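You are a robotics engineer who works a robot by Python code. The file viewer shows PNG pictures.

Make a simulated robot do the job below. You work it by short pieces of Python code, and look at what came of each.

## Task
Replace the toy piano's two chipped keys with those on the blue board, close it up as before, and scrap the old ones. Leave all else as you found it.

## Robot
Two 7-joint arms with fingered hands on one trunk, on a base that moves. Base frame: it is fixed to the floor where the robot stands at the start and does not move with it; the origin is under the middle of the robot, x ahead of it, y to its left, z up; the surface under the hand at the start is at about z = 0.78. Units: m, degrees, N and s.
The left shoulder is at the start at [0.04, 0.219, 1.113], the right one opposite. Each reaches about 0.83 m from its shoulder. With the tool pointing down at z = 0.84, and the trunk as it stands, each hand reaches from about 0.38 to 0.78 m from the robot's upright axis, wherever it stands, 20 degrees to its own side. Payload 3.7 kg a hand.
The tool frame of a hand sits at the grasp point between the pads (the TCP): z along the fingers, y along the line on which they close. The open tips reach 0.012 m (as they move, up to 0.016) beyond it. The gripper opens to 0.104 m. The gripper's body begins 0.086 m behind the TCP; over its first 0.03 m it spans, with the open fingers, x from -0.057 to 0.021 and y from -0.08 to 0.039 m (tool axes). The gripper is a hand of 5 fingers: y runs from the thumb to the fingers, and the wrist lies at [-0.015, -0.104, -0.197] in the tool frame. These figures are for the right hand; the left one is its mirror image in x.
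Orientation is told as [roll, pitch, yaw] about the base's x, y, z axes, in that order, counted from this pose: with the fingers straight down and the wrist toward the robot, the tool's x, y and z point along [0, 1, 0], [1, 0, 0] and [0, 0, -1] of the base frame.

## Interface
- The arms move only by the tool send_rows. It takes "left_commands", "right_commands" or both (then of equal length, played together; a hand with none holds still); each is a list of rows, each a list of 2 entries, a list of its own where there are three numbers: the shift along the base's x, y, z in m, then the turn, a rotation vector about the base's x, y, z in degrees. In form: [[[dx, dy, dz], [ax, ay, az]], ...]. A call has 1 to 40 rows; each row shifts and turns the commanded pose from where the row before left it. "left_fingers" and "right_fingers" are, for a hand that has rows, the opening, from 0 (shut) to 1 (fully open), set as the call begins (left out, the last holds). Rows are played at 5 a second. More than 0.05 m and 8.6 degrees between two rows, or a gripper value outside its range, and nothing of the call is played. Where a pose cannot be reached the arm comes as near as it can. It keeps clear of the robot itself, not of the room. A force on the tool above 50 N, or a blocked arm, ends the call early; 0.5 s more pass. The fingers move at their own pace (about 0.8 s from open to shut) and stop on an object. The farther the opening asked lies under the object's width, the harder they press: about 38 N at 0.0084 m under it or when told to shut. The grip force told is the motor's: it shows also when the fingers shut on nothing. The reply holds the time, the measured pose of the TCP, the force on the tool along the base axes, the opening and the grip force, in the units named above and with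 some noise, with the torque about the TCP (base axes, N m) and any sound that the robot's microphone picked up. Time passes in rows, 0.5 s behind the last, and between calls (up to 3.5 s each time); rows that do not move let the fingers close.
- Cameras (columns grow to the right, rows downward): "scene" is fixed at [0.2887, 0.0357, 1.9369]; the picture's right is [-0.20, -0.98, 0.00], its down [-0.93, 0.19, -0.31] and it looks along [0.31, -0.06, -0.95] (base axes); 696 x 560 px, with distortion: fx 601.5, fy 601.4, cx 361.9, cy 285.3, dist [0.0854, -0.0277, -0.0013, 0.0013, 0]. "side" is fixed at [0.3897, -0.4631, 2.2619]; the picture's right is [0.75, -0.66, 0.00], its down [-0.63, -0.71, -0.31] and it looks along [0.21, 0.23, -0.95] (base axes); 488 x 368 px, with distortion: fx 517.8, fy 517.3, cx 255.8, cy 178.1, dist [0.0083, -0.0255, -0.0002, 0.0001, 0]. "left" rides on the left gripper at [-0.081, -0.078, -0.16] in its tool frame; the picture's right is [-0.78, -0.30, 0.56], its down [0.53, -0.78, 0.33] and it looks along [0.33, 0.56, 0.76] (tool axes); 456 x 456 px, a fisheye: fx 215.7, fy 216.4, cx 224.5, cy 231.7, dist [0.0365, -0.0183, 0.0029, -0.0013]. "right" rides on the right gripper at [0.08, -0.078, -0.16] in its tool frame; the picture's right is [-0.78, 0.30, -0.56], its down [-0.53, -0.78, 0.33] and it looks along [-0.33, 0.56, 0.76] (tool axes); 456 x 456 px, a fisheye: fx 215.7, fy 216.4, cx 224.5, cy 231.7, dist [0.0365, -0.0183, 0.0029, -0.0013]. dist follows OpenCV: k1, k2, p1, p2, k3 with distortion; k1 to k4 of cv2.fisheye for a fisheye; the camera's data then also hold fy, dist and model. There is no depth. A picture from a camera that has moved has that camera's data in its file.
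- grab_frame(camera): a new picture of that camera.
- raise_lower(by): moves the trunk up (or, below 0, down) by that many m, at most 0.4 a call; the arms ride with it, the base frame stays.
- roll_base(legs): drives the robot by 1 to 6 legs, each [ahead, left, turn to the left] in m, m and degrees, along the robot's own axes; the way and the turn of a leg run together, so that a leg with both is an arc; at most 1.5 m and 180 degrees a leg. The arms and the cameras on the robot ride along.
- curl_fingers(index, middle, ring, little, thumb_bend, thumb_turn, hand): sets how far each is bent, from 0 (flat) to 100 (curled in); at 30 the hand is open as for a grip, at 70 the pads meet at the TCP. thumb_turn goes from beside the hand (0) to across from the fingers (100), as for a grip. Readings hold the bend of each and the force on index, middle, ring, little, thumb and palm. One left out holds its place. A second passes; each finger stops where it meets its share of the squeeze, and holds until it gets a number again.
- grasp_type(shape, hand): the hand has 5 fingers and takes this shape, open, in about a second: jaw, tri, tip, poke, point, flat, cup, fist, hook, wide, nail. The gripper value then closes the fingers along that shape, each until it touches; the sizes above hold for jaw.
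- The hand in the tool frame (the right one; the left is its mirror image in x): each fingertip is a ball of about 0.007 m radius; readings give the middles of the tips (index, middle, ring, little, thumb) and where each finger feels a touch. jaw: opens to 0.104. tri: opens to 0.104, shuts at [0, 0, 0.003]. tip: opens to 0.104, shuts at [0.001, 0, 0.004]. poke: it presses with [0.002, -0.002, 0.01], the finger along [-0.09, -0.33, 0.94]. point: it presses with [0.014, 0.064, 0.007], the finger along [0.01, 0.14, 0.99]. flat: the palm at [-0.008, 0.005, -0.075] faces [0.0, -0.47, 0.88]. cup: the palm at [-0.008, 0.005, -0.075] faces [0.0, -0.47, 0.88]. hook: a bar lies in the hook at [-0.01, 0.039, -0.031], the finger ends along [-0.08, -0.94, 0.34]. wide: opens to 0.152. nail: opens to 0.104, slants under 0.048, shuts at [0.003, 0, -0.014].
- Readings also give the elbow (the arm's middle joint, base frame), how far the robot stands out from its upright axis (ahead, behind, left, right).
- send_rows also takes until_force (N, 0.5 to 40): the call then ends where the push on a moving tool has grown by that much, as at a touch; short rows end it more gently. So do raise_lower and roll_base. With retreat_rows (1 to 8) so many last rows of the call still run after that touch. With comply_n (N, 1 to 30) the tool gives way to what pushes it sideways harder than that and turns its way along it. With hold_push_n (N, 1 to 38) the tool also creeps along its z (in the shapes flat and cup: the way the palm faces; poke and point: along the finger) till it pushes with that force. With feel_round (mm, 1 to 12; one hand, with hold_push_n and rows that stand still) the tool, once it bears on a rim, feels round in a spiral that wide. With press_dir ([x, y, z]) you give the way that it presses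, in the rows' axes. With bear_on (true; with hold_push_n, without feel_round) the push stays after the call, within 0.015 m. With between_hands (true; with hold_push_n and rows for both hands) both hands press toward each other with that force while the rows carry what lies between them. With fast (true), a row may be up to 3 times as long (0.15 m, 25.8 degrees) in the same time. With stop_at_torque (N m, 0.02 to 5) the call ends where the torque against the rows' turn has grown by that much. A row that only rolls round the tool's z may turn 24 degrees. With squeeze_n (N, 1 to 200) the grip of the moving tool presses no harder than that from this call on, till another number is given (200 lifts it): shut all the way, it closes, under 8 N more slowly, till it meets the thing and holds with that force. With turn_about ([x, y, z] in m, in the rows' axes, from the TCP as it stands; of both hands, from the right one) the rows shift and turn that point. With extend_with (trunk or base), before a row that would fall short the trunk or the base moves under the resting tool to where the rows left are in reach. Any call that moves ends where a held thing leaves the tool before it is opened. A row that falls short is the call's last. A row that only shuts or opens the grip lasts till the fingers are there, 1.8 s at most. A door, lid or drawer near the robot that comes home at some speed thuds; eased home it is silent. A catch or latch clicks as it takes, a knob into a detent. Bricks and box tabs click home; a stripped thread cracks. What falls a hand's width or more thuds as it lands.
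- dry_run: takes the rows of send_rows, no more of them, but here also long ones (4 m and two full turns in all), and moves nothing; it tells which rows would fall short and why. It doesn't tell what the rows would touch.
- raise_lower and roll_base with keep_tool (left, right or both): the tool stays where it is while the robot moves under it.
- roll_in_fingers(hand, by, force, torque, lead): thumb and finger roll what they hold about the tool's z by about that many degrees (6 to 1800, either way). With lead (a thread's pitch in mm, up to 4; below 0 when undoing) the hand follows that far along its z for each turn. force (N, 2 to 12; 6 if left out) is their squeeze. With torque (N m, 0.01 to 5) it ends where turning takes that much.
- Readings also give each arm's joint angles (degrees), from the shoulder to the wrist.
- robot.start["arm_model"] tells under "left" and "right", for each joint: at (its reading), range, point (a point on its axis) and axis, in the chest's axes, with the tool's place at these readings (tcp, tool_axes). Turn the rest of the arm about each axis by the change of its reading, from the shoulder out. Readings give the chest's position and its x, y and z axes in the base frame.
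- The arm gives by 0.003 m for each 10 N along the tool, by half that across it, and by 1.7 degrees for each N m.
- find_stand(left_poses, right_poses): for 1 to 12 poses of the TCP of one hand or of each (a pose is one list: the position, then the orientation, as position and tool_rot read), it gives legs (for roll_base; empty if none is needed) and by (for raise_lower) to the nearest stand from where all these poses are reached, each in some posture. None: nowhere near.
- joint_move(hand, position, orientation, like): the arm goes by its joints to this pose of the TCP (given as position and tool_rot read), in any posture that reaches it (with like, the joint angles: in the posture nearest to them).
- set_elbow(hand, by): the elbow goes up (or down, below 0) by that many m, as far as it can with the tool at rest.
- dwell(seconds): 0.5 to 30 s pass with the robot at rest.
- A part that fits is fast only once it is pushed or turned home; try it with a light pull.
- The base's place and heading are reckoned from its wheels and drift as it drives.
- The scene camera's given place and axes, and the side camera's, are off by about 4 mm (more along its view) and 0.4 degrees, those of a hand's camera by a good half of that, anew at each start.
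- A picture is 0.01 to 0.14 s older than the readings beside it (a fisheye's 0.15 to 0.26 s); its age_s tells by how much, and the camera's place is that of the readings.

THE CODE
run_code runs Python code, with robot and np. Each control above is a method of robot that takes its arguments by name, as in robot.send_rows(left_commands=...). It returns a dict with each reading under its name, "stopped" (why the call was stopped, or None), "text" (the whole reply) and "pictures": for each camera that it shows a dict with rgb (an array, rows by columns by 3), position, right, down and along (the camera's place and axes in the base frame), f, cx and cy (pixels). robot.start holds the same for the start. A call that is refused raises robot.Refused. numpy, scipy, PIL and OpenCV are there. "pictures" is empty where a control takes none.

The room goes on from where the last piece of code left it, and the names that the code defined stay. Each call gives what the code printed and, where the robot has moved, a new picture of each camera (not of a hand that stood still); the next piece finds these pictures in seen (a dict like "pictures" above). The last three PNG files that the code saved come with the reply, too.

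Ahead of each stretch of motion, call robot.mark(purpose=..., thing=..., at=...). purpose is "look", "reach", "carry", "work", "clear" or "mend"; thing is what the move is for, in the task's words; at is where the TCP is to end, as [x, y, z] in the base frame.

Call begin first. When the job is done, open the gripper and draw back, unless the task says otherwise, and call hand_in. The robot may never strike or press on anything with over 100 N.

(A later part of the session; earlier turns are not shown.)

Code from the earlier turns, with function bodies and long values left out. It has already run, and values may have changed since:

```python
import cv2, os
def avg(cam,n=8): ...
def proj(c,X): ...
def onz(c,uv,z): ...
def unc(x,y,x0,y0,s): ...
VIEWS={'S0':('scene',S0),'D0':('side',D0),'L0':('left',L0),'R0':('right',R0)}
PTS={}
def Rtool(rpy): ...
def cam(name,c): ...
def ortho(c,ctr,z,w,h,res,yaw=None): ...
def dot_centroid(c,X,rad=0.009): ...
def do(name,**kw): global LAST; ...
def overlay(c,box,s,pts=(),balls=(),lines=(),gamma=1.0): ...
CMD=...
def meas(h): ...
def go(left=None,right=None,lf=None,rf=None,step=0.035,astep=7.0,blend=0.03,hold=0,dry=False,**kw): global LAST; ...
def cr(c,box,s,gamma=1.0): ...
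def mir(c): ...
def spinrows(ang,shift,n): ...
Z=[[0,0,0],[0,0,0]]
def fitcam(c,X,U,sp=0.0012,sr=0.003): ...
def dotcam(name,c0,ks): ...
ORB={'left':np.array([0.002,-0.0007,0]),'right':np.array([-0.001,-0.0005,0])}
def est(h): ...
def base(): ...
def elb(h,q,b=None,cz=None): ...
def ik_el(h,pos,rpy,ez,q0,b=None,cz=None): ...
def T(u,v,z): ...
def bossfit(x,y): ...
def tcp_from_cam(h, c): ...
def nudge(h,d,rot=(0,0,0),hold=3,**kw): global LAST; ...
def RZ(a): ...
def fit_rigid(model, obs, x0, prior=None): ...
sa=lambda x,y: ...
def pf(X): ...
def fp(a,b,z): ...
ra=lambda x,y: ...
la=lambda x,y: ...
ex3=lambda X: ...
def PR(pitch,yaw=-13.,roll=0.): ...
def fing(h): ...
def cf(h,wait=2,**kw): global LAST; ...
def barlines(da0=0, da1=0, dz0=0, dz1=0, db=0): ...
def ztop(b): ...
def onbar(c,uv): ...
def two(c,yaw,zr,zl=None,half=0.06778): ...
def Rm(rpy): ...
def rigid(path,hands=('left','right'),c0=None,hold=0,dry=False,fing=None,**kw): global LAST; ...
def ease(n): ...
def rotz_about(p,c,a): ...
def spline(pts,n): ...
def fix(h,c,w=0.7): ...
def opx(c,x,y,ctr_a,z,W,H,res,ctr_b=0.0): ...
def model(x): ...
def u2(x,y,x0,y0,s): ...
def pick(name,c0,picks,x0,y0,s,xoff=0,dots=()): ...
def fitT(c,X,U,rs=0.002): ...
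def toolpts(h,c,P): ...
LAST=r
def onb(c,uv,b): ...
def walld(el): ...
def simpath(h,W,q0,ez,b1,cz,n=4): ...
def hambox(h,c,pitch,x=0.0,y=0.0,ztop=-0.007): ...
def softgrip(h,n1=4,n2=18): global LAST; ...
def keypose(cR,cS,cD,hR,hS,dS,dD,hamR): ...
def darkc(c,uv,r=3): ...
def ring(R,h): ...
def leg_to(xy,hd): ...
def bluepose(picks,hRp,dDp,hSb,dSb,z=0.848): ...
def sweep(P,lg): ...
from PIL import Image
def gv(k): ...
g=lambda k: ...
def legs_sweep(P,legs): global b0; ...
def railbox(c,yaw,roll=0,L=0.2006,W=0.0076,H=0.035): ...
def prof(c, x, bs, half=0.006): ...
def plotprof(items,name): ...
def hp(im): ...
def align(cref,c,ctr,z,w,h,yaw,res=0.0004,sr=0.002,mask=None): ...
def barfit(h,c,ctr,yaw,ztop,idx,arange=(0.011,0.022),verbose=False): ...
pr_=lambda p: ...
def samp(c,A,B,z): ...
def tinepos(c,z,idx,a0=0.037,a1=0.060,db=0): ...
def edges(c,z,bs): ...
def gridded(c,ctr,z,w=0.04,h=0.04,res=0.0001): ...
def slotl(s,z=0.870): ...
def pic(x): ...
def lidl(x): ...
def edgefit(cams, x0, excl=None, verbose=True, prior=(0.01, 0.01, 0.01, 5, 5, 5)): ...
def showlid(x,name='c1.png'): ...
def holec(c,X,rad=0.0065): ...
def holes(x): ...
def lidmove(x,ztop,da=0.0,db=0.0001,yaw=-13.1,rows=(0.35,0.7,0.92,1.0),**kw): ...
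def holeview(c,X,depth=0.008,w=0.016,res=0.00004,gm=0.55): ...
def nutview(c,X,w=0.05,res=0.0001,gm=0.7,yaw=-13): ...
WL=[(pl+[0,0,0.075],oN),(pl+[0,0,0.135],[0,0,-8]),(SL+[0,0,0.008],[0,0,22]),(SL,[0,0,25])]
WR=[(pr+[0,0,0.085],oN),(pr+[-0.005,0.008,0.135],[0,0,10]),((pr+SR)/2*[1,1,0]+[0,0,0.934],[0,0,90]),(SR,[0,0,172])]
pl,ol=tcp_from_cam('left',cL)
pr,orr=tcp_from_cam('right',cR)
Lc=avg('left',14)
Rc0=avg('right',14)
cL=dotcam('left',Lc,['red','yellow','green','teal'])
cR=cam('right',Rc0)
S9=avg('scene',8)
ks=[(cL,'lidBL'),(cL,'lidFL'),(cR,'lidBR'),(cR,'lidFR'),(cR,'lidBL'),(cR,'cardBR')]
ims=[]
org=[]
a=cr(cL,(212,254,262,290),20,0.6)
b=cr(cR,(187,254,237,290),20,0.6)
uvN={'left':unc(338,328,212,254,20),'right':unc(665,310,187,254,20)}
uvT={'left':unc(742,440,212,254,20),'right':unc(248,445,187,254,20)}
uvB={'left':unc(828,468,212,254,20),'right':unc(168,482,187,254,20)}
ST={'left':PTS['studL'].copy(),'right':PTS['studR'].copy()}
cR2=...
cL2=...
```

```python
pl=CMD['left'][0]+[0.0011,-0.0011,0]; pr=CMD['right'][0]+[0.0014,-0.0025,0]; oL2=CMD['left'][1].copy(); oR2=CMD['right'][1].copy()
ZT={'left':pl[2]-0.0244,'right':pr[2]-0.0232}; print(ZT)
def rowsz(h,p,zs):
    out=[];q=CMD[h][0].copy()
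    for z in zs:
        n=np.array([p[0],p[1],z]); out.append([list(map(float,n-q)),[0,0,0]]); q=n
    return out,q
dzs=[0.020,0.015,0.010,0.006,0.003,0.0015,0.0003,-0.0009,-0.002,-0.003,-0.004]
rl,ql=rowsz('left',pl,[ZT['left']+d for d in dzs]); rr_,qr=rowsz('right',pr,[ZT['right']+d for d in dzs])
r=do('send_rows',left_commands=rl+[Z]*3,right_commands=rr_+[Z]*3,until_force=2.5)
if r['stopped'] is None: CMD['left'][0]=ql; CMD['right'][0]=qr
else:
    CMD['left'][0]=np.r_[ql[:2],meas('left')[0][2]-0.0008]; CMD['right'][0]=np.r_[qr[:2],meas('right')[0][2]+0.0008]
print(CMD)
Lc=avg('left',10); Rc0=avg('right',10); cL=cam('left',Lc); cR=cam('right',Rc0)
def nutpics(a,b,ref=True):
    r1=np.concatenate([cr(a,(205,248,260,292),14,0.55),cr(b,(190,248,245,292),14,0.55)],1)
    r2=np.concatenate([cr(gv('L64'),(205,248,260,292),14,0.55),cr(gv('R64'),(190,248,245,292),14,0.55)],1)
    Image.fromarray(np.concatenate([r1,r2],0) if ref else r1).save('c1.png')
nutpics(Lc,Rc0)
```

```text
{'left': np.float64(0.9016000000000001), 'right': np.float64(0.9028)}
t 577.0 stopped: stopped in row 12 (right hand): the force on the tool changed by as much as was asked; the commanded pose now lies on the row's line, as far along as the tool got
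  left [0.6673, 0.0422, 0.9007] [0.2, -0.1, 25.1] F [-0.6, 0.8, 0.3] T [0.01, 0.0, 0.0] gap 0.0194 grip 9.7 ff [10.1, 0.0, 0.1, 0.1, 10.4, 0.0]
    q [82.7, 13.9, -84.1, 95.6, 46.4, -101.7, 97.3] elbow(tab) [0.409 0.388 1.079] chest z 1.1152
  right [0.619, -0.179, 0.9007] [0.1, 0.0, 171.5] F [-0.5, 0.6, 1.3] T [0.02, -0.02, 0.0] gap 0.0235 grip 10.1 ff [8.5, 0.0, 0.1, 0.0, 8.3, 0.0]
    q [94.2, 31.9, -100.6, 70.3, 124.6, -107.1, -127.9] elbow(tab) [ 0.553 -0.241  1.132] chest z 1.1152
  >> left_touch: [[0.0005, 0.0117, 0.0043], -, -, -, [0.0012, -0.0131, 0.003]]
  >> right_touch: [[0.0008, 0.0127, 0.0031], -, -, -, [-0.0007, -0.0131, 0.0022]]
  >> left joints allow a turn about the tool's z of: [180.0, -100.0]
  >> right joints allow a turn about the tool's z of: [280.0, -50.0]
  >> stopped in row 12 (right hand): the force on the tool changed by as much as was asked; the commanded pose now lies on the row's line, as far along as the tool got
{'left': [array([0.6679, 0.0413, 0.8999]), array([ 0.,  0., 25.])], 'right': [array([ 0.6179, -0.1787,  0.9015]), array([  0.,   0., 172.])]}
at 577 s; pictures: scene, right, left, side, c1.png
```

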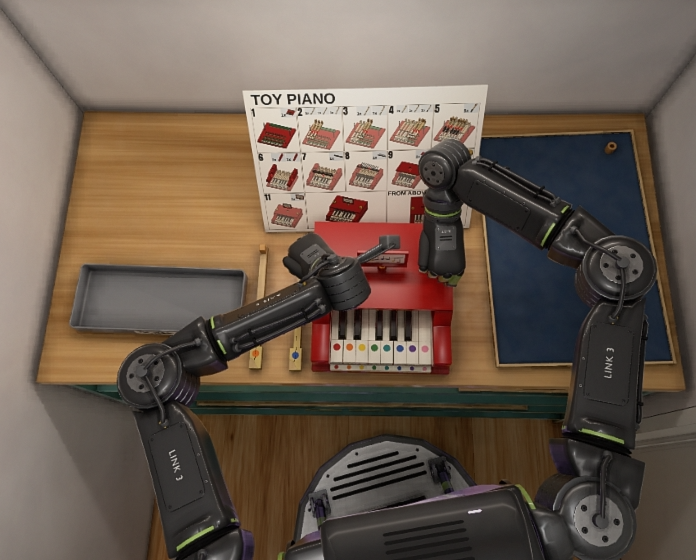

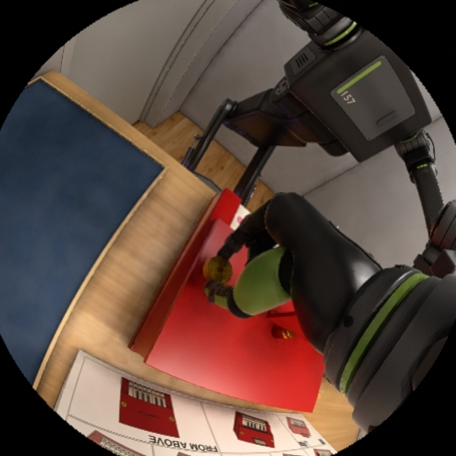

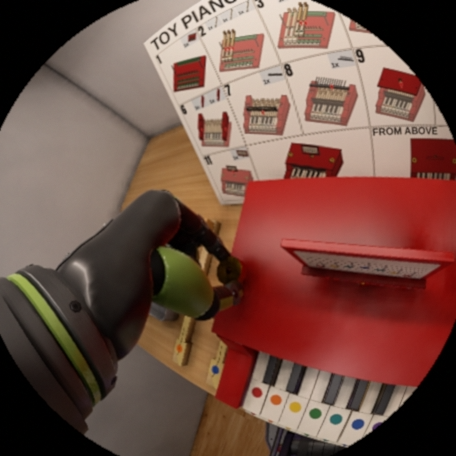

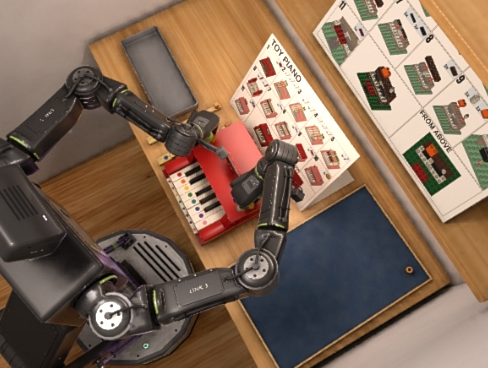

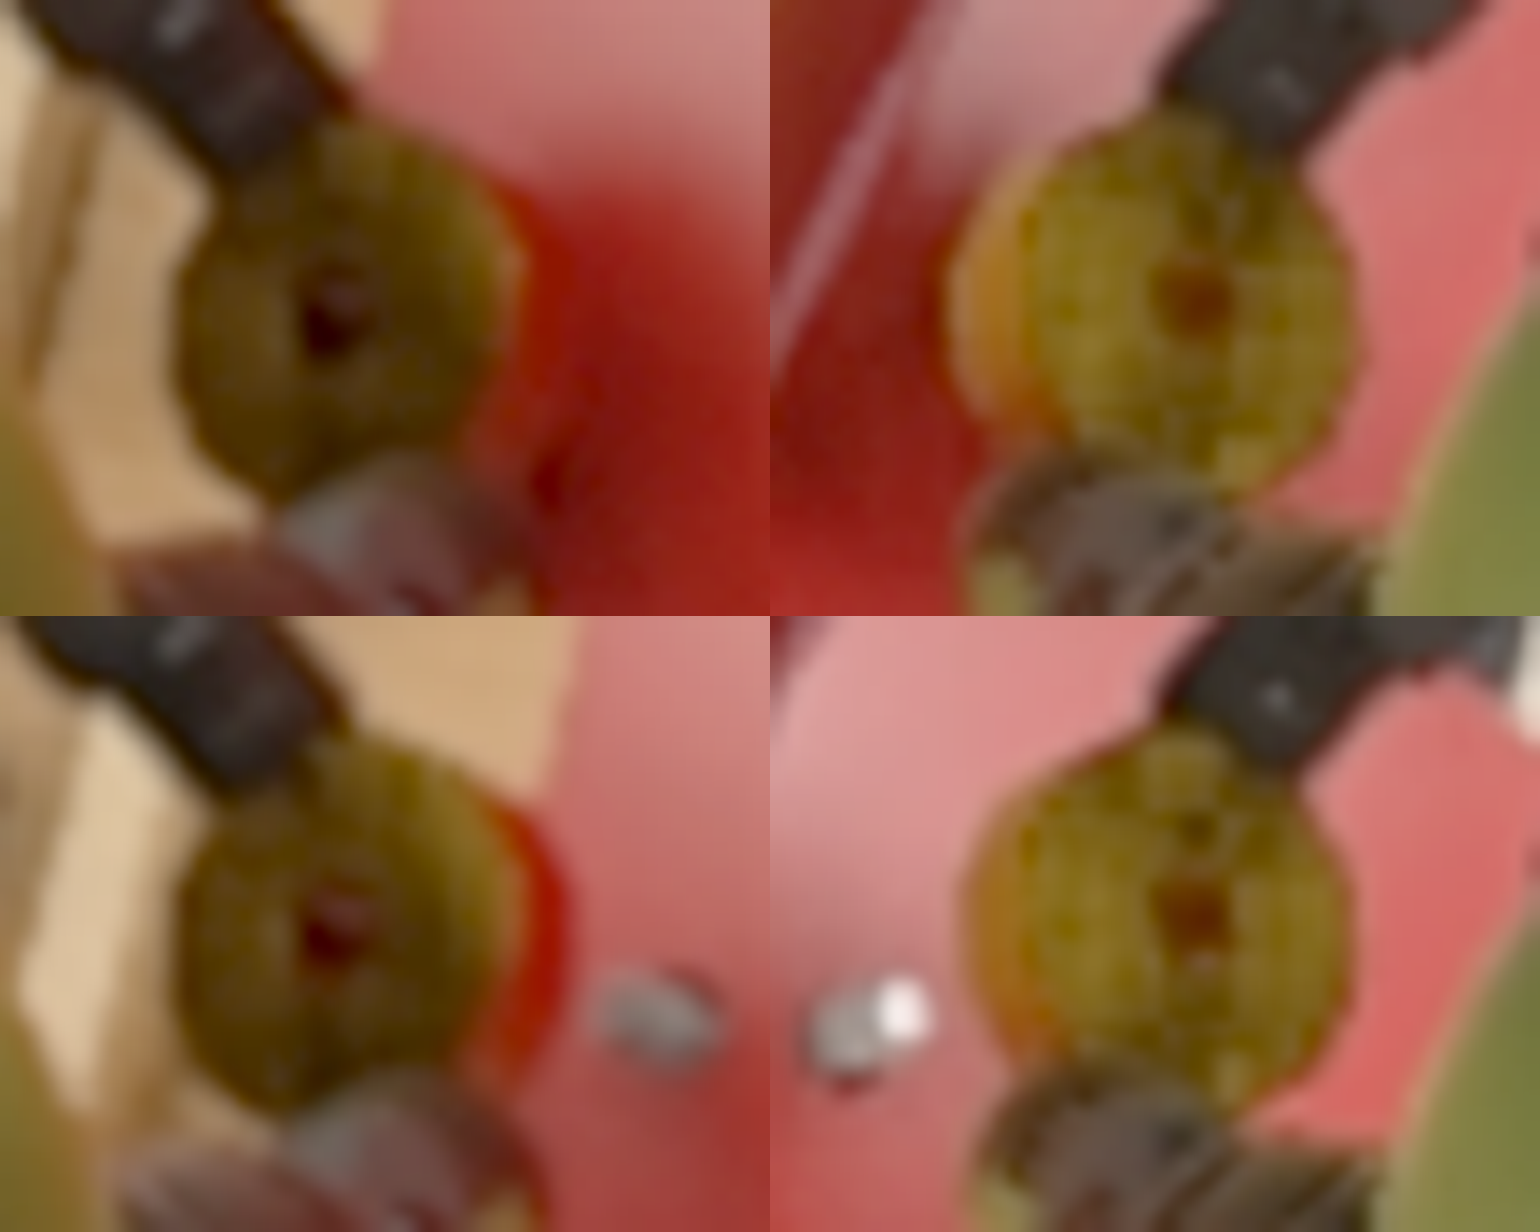

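```python
r=do('dwell',seconds=0.6)
Lc=avg('left',12); Rc0=avg('right',12)
def track(cprev,cnew,X,half=9):
    # find where the patch round X went, warping with the plane z=X[2]
    res=0.0004; A=ortho(cprev,X,X[2],0.03,0.03,res)[0].astype(np.float32); B,back=ortho(cnew,X,X[2],0.044,0.044,res); B=B.astype(np.float32)
    f=lambda im:cv2.GaussianBlur((im[...,0]-im[...,1])/(im[...,0]+im[...,1]+20),(0,0),1)
    m=cv2.matchTemplate(f(B),f(A),cv2.TM_CCOEFF_NORMED); i,j=np.unravel_index(m.argmax(),m.shape)
    sub=lambda a,b,c:0.5*(a-c)/(a-2*b+c)
    i2=i+(sub(m[i-1,j],m[i,j],m[i+1,j]) if 0<i<m.shape[0]-1 else 0); j2=j+(sub(m[i,j-1],m[i,j],m[i,j+1]) if 0<j<m.shape[1]-1 else 0)
    Y=back(j2+(A.shape[1]-1)/2,i2+(A.shape[0]-1)/2); return proj(cnew,Y)[0],m.max()
cLh=dict(cL2); cRh=dict(cR2)
cL=cam('left',Lc); cR=cam('right',Rc0); out={}
for h,ch,c,ks in(('left',cLh,cL,['red','yellow','green','teal','lidBL','lidFL','cardBL']),('right',cRh,cR,['lidBR','lidFR','lidBL','cardBR'])):
    tr=[track(ch,c,np.array(PTS[k])) for k in ks]; print([round(float(t[1]),2) for t in tr])
    ok=[i for i,t in enumerate(tr) if t[1]>0.8]
    # keep the hover rotation, fit the shift
    c2=dict(c); c2.update({k:ch[k] for k in('right','down','along')}); c2=fitcam(c2,[PTS[ks[i]] for i in ok],[tr[i][0] for i in ok],sp=0.003,sr=0.001); out[h]=c2
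    p,o=tcp_from_cam(h,c2); ph,oh=tcp_from_cam(h,ch); N=onz(c2,uvN[h],p[2]+{'left':-0.001,'right':-0.0003}[h]); Tp=onz(ch,uvT[h],0.8888)
    print(h,'rms',round(c2['rms'],2),'moved',np.round((p-ph)*1e3,1),'nut top',np.round(N,4),'stud - nut',np.round((Tp-N)[:2]*1e3,1))
a=overlay(out['left'],(205,248,260,292),14,pts=[np.r_[ST['left'][:2],0.8775]],gamma=0.45); b=overlay(out['right'],(190,248,245,292),14,pts=[np.r_[ST['right'][:2],0.8775]],gamma=0.45)
Image.fromarray(np.concatenate([a,b],1)).save('c1.png')
```

```text
t 577.6 stopped: None
  left [0.6674, 0.0419, 0.9007] [0.2, -0.1, 25.1] F [-0.2, -0.5, 0.7] T [0.04, 0.02, -0.01] gap 0.0193 grip 10.2 ff [10.2, 0.0, 0.1, 0.0, 10.2, 0.0]
    q [82.7, 13.8, -84.1, 95.5, 46.4, -101.7, 97.4] elbow(tab) [0.408 0.387 1.081] chest z 1.1152
  right [0.6191, -0.179, 0.9007] [0.1, 0.0, 171.5] F [0.1, 0.7, 1.4] T [-0.02, 0.02, -0.03] gap 0.0235 grip 9.4 ff [8.6, 0.0, 0.0, 0.1, 8.1, 0.1]
    q [94.2, 31.9, -100.6, 70.3, 124.6, -107.1, -127.9] elbow(tab) [ 0.553 -0.241  1.132] chest z 1.1152
  >> left_mean force: [-0.13, -0.1, 1.21]
  >> left_touch: [[-0.0002, 0.0119, 0.0041], -, -, -, [-0.0007, -0.0126, 0.0031]]
  >> right_mean force: [-0.07, 0.24, 0.91]
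  >> right_touch: [[0.0012, 0.0132, 0.0032], -, -, -, [-0.0006, -0.0129, 0.0026]]
[0.99, 1.0, 1.0, 1.0, 0.98, 0.99, 1.0]
left rms 0.3 moved [  1.1  -0.4 -26.3] nut top [0.667  0.0443 0.8984] stud - nut [-0.2 -1.2]
[0.99, 0.99, 1.0, 1.0]
right rms 0.28 moved [  1.9  -2.6 -25. ] nut top [ 0.6182 -0.1752  0.9006] stud - nut [-0.9  0.3]
at 578 s; pictures: scene, side, c1.png
```

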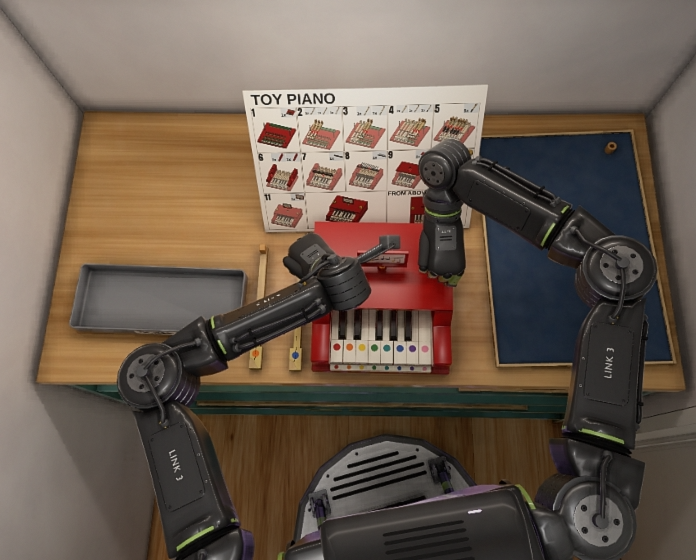

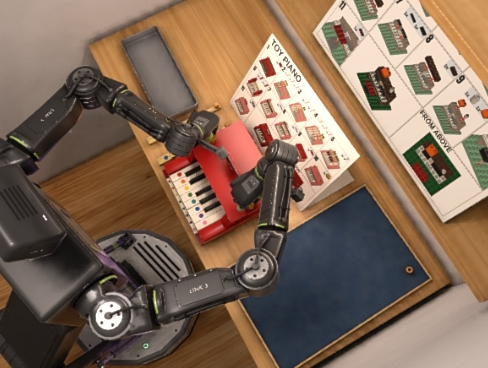

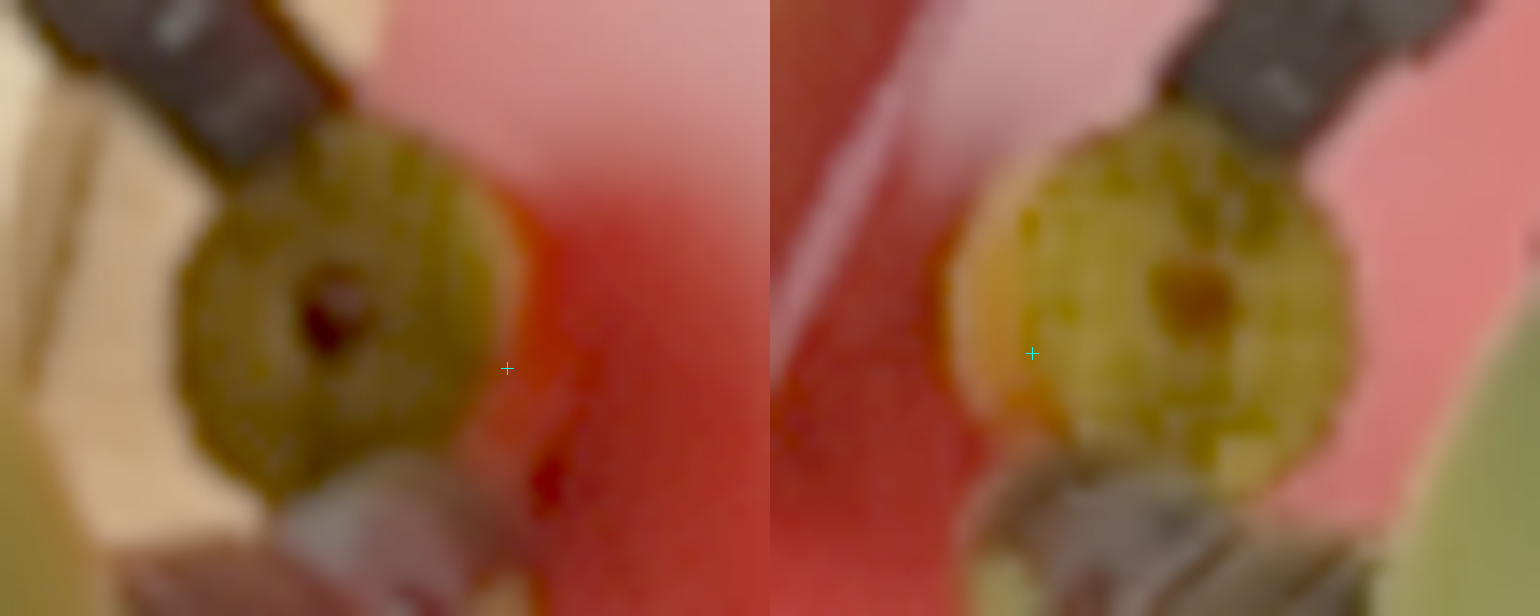

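```python
robot.mark(purpose='work',thing='the two lid nuts',at=[float(x) for x in fp(0,0.1117,0.891)])
def slide(spec,hold=4,**kw):
    global LAST
    a={h+'_commands':[[[float(d[0])/1e3,float(d[1])/1e3,0.0],[0,0,0]] for d in ds]+[Z]*hold for h,ds in spec.items()}
    LAST=robot.send_rows(**a,**kw)
    for h in spec: print(LAST['clock'],LAST['stopped'],h,LAST[h+'_position'],np.round(est(h),4),'F',LAST.get(h+'_mean force',LAST[h+'_contact_force']),'T',LAST[h+'_torque'],'gap',LAST[h+'_finger_gap'])
    std=('clock','left_','right_','trunk travel','robot x','stands out','chest ','left joints','right joints')
    for l in LAST['text'].split('\n'):
        if not l.startswith(std): print('  >>',l)
def locate(show=True):
    global Lc,Rc0
    Lc=avg('left',8); Rc0=avg('right',8); res={}
    for h,ch,c,ks in(('left',cLh,cam('left',Lc),['red','yellow','green','teal','lidBL','lidFL','cardBL']),('right',cRh,cam('right',Rc0),['lidBR','lidFR','lidBL','cardBR'])):
        tr=[track(ch,c,np.array(PTS[k])) for k in ks]; ok=[i for i,t in enumerate(tr) if t[1]>0.8]
        c2=dict(c); c2.update({k:ch[k] for k in('right','down','along')}); c2=fitcam(c2,[PTS[ks[i]] for i in ok],[tr[i][0] for i in ok],sp=0.003,sr=0.001)
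        p,o=tcp_from_cam(h,c2); N=onz(c2,uvN[h],p[2]+{'left':-0.001,'right':-0.0003}[h]); Tp=onz(ch,uvT[h],0.8888); res[h]=N
        print(h,'rms',round(c2['rms'],2),'nut top',np.round(N,4),'stud - nut',np.round((Tp-N)[:2]*1e3,1))
    if show: nutpics(Lc,Rc0)
    return res
slide({'left':[(0,-0.3)]*3,'right':[(-0.27,0.08)]*3},hold=5,hold_push_n=2)
locate()
```

```text
579.7 None left [0.6682, 0.0405, 0.9006] [0.6682 0.0405 0.9006] F [0.01, 0.41, 1.47] T [0.04, 0.01, -0.02] gap 0.0193
579.7 None right [0.617, -0.178, 0.8985] [ 0.617  -0.178   0.8985] F [-0.35, 0.31, -0.13] T [0.03, 0.01, -0.05] gap 0.0235
left rms 0.34 nut top [0.6673 0.043  0.8983] stud - nut [-0.5  0.1]
right rms 0.32 nut top [ 0.6172 -0.1743  0.8982] stud - nut [-0.  -0.6]
at 580 s; pictures: scene, side, c1.png
```

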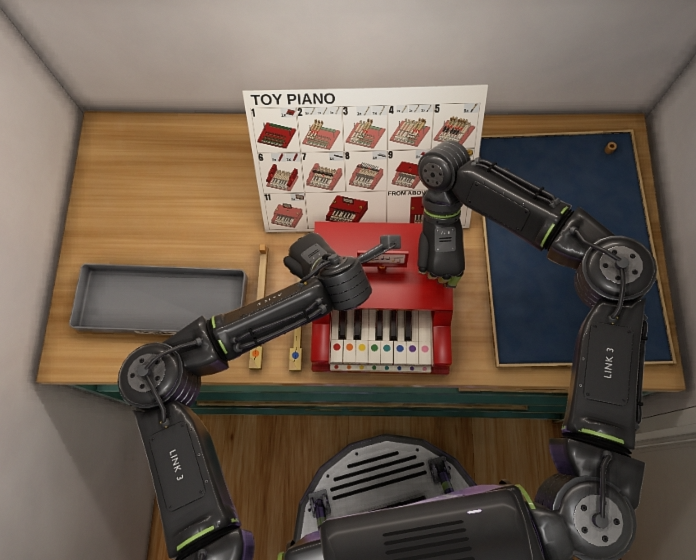

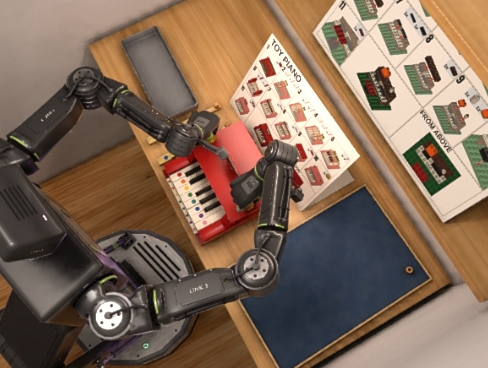

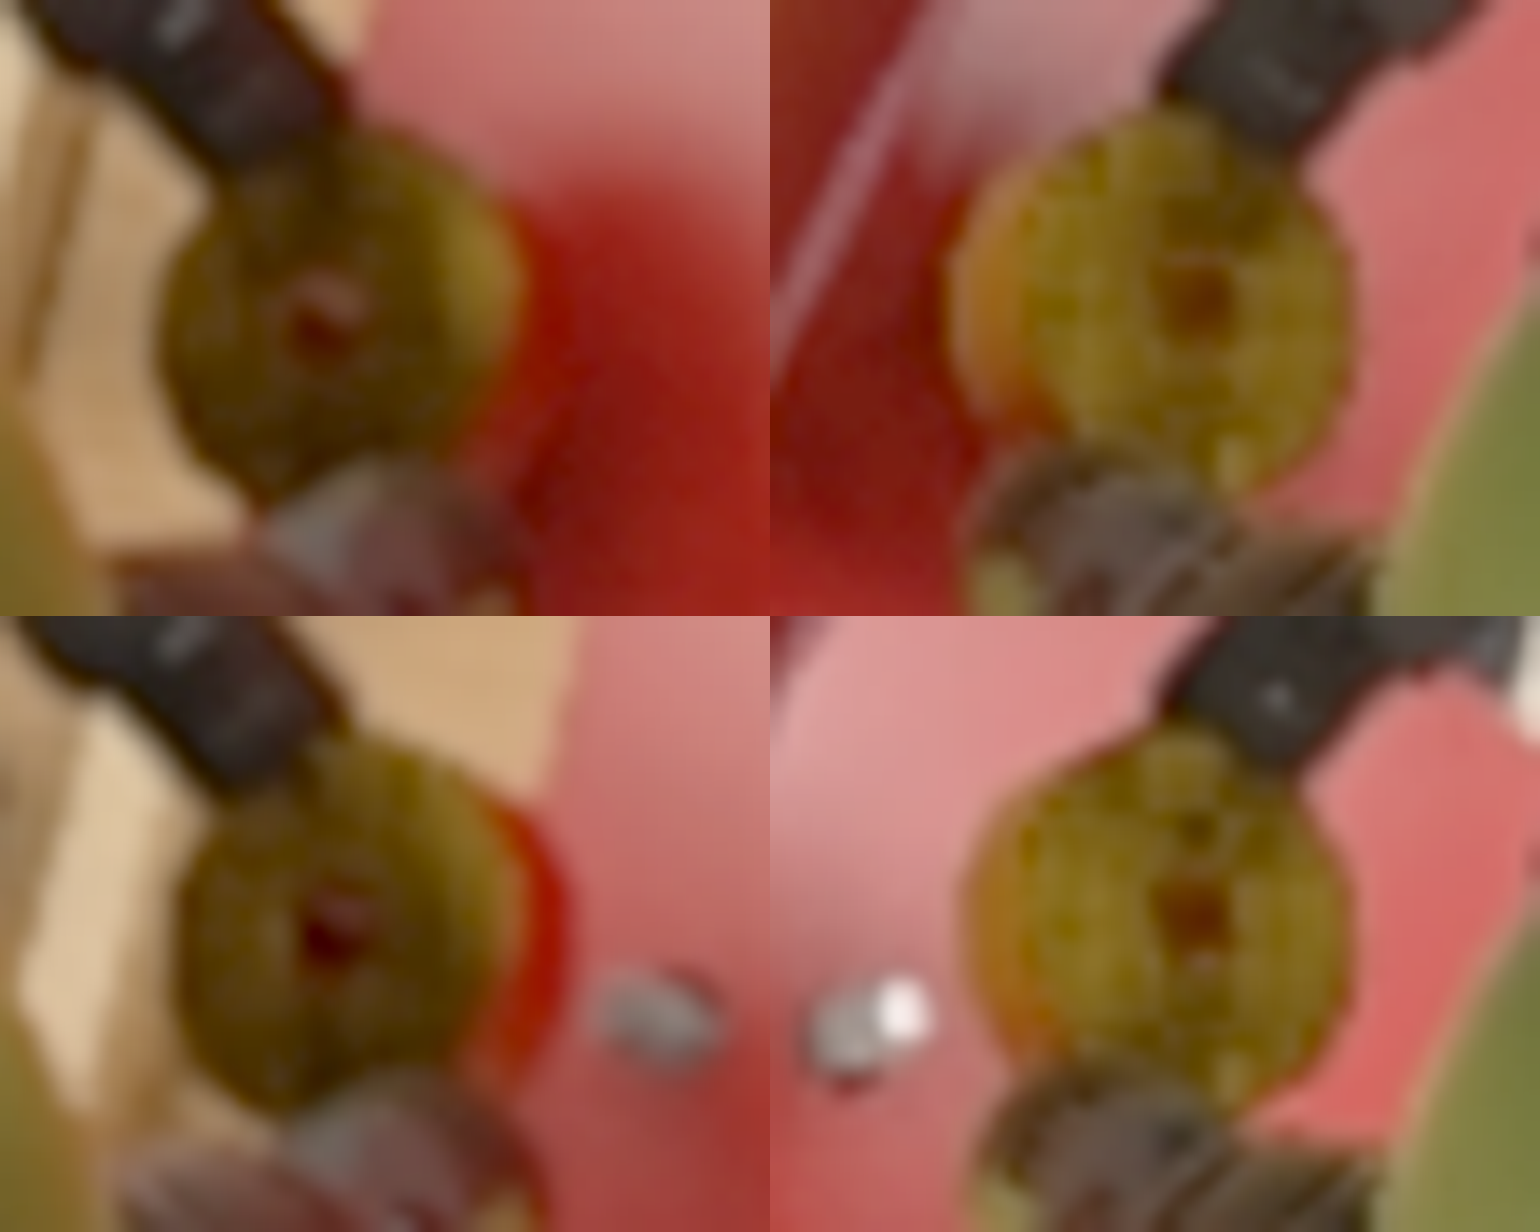

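```python
slide({'left':[(-0.2,0.25)]*2,'right':[(0.05,-0.1)]*2},hold=7,hold_push_n=2.5)
locate()
```

```text
582.0 None left [0.6667, 0.0416, 0.8994] [0.6667 0.0416 0.8994] F [0.33, -0.12, 0.99] T [-0.02, 0.01, 0.01] gap 0.0178
582.0 None right [0.6169, -0.1778, 0.8928] [ 0.6169 -0.1778  0.8928] F [-1.26, 1.12, 1.04] T [0.02, 0.0, -0.03] gap 0.0236
left rms 0.32 nut top [0.6666 0.044  0.8967] stud - nut [ 0.2 -0.9]
right rms 0.34 nut top [ 0.6172 -0.1743  0.8929] stud - nut [-0.  -0.6]
at 582 s; pictures: scene, right, side, c1.png
```

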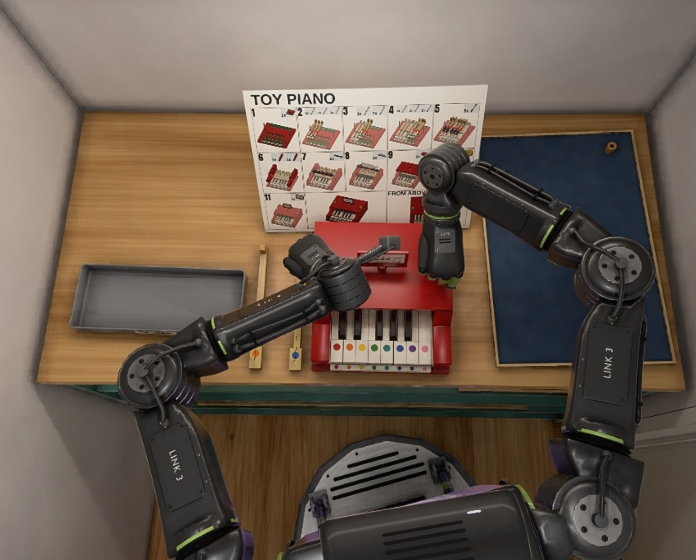

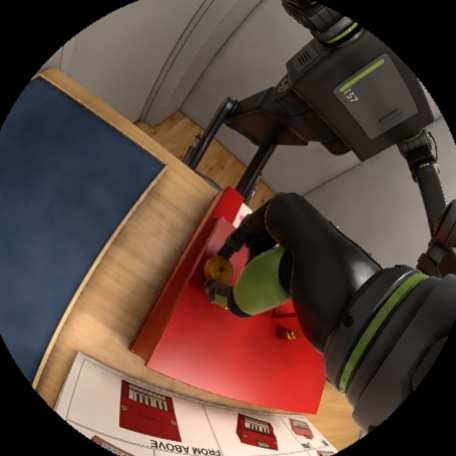

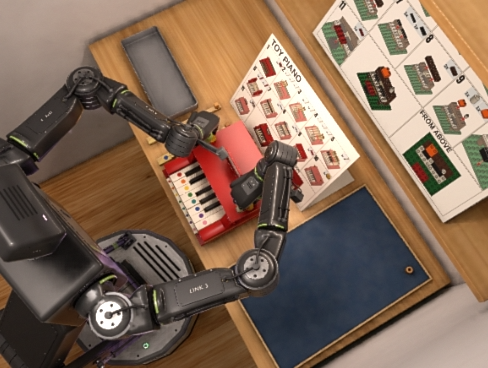

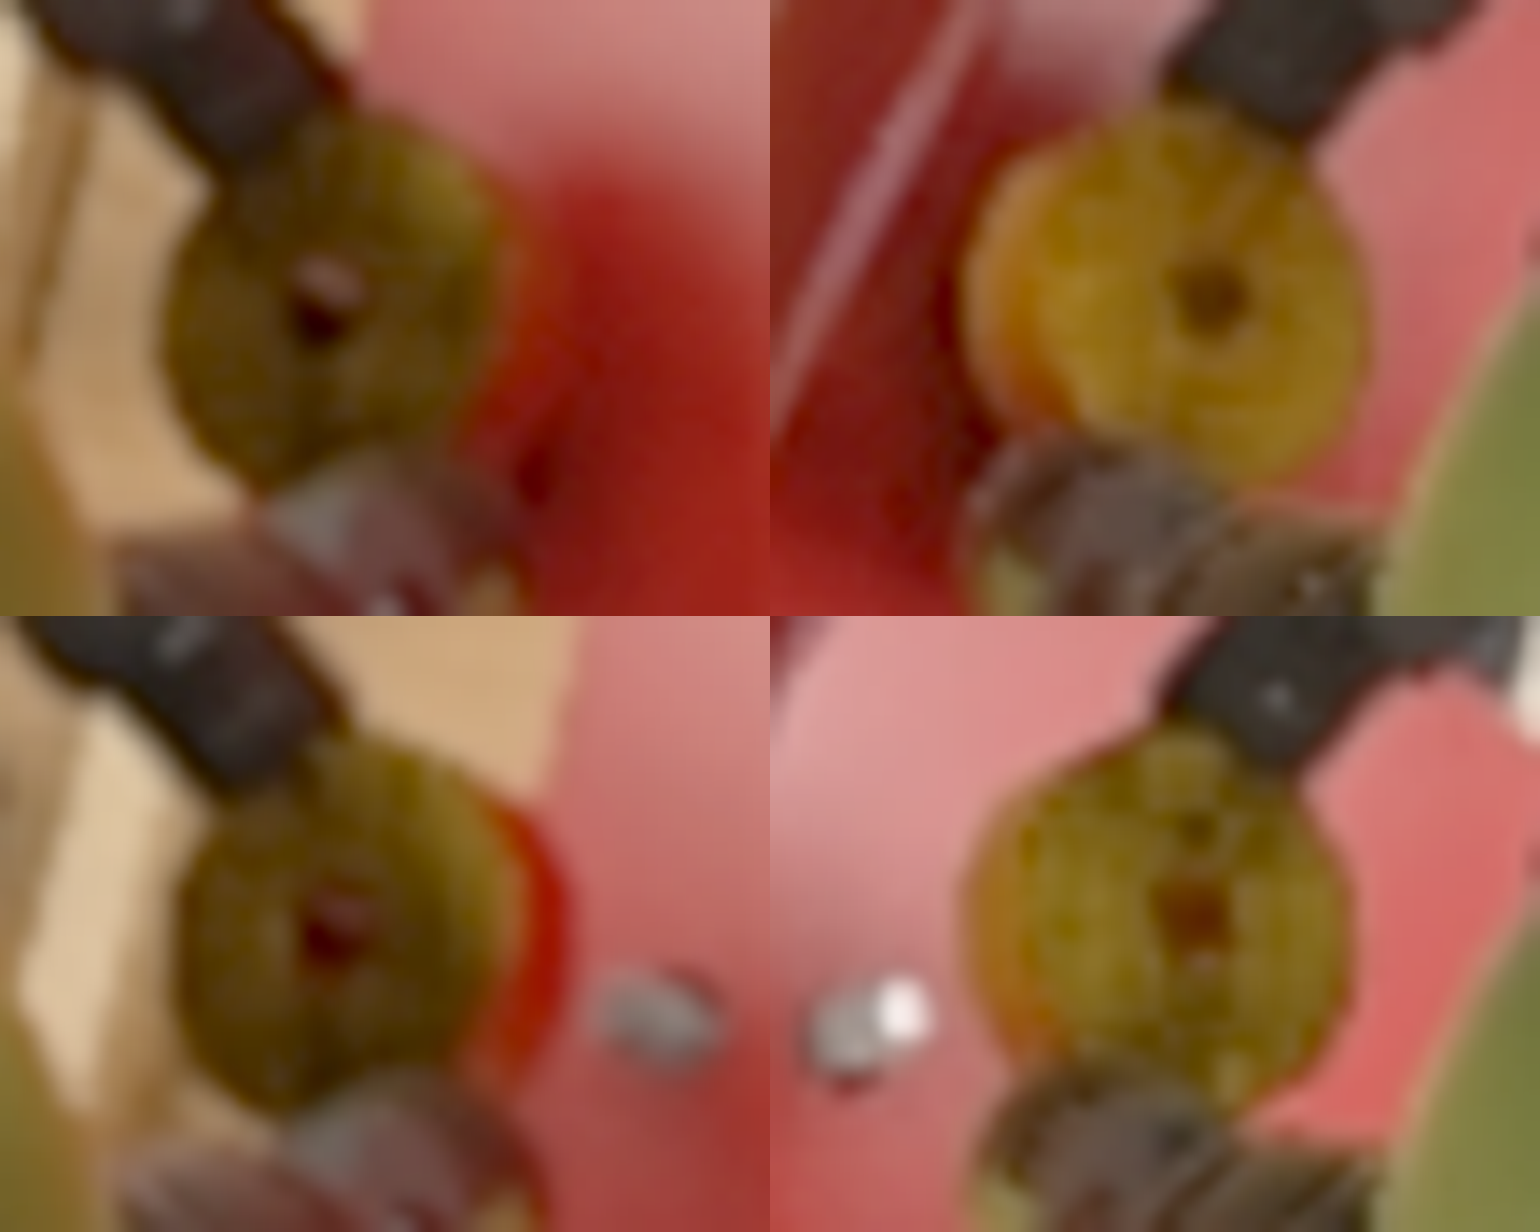

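```python
mm=lambda *v:[[x/1e3 for x in v],[0,0,0]]
rl=[mm(0,0,2.0),mm(0.1,-0.8,0.8),mm(0,0,-0.3),mm(0,0,-1.0),mm(0,0,-1.2),mm(0,0,-1.2),mm(0,0,-1.2),mm(0,0,-1.2)]
r=do('send_rows',left_commands=rl+[Z]*3,until_force=3)
locate()
```

```text
t 583.8 stopped: stopped in row 7 (left hand): the force on the tool changed by as much as was asked; the commanded pose now lies on the row's line, as far along as the tool got
  left [0.6668, 0.0401, 0.9012] [0.2, -0.1, 25.1] F [-0.6, 0.4, 0.8] T [-0.01, -0.01, 0.0] gap 0.0188 grip 10.0 ff [10.6, 0.1, 0.0, 0.0, 10.2, 0.0]
    q [82.6, 13.6, -83.9, 95.4, 46.2, -101.9, 97.4] elbow(tab) [0.41  0.389 1.076] chest z 1.1152
  >> left_touch: [[-0.0002, 0.013, 0.0032], -, -, -, [-0.0016, -0.0114, 0.0034]]
  >> right_touch: [[0.0013, 0.013, 0.0027], -, -, -, [-0.0011, -0.0125, 0.0023]]
  >> left joints allow a turn about the tool's z of: [180.0, -100.0]
  >> stopped in row 7 (left hand): the force on the tool changed by as much as was asked; the commanded pose now lies on the row's line, as far along as the tool got
left rms 0.32 nut top [0.6666 0.0427 0.8985] stud - nut [0.1 0.4]
right rms 0.32 nut top [ 0.6172 -0.1742  0.8932] stud - nut [-0.  -0.7]
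at 584 s; pictures: scene, side, c1.png
```

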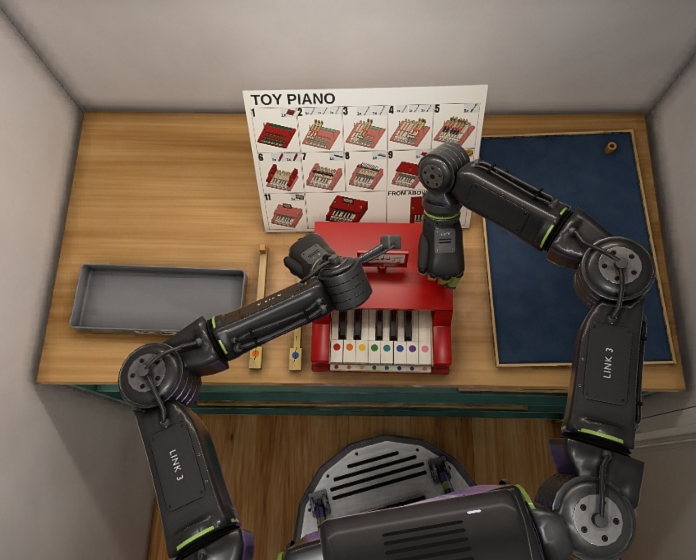

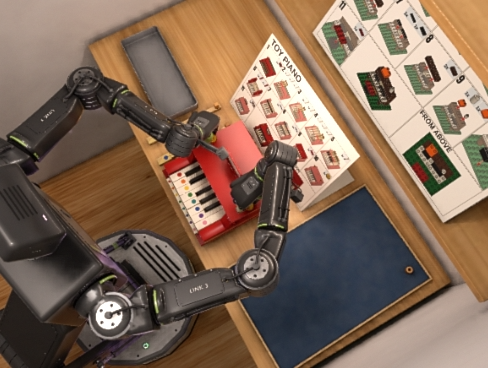

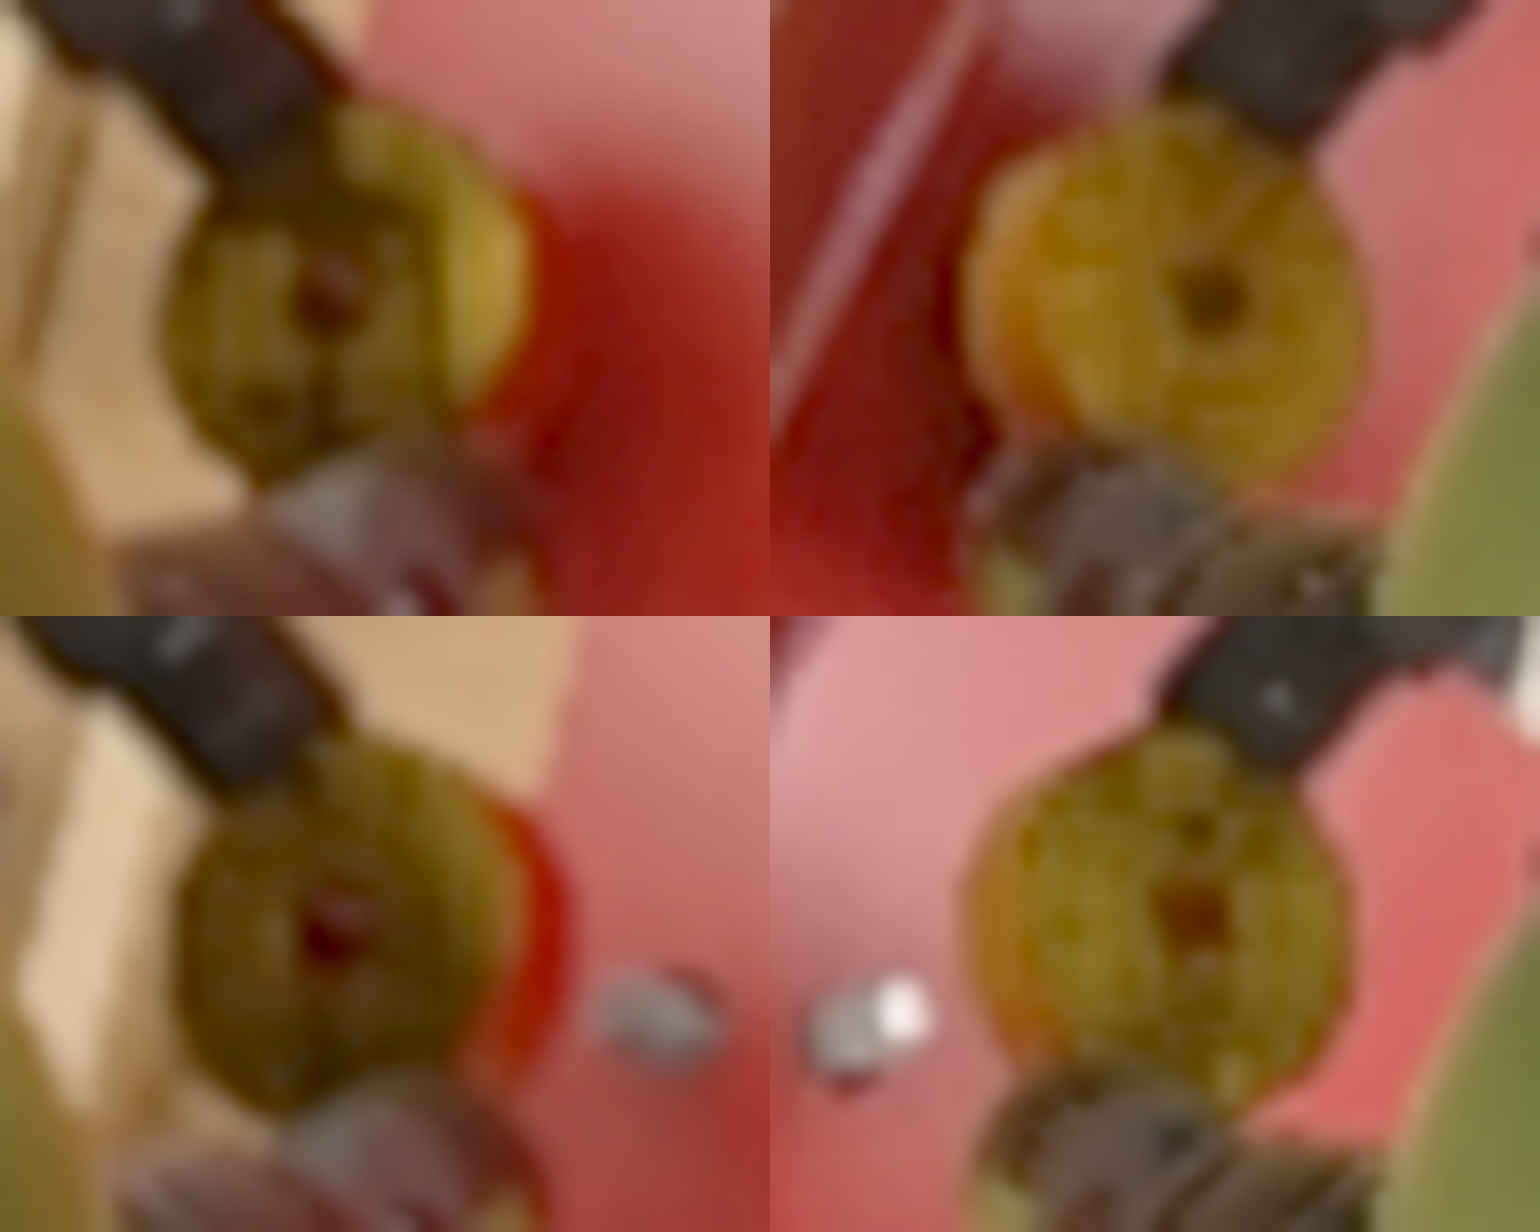

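```python
def spinpush(spec,n,pre=None,post=3,**kw):
    global LAST
    a={}
    for h,(ang,sh) in spec.items():
        a[h+'_commands']=([mm(*d) for d in pre[h]] if pre else [])+spinrows(ang,sh,n)+[Z]*post
    LAST=robot.send_rows(**a,**kw)
    for h in spec: print(LAST['clock'],LAST['stopped'],h,LAST[h+'_position'],LAST[h+'_tool_rot'],'F',LAST.get(h+'_mean force',LAST[h+'_contact_force']),'T',LAST[h+'_torque'],'gap',LAST[h+'_finger_gap'],'touch',[t for t in LAST[h+'_touch'] if t is not None and not isinstance(t,str)] if h+'_touch' in LAST else '')
    std=('clock','left_','right_','trunk travel','robot x','stands out','chest ','left joints','right joints')
    for l in LAST['text'].split('\n'):
        if not l.startswith(std): print('  >>',l)
TT={'left':0,'right':0}
spinpush({'left':(-45,-ORB['left']*45/170),'right':(-45,-ORB['right']*45/170)},5,pre={'left':[(-0.5,0.9,0.3),(-0.5,0.9,0)],'right':[(-0.25,0.25,0),(-0.25,0.25,0)]},post=4,hold_push_n=2)
for h in TT: TT[h]+=45
Lc=avg('left',8); Rc0=avg('right',8); nutpics(Lc,Rc0)
```

```text
586.2 None left [0.6655, 0.0416, 0.9019] [0.0, 0.1, -19.9] F [0.09, 0.21, 2.14] T [0.01, -0.01, -0.01] gap 0.0187 touch [[-0.0006, 0.0128, 0.0037], [-0.0012, -0.0115, 0.0035]]
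586.2 None right [0.6164, -0.1777, 0.8928] [-0.1, 0.2, 126.6] F [-0.32, -0.29, 1.9] T [0.01, 0.02, 0.05] gap 0.0237 touch [[0.0016, 0.0128, 0.0029], [-0.0012, -0.0122, 0.0019]]
at 586 s; pictures: scene, right, left, side, c1.png
```

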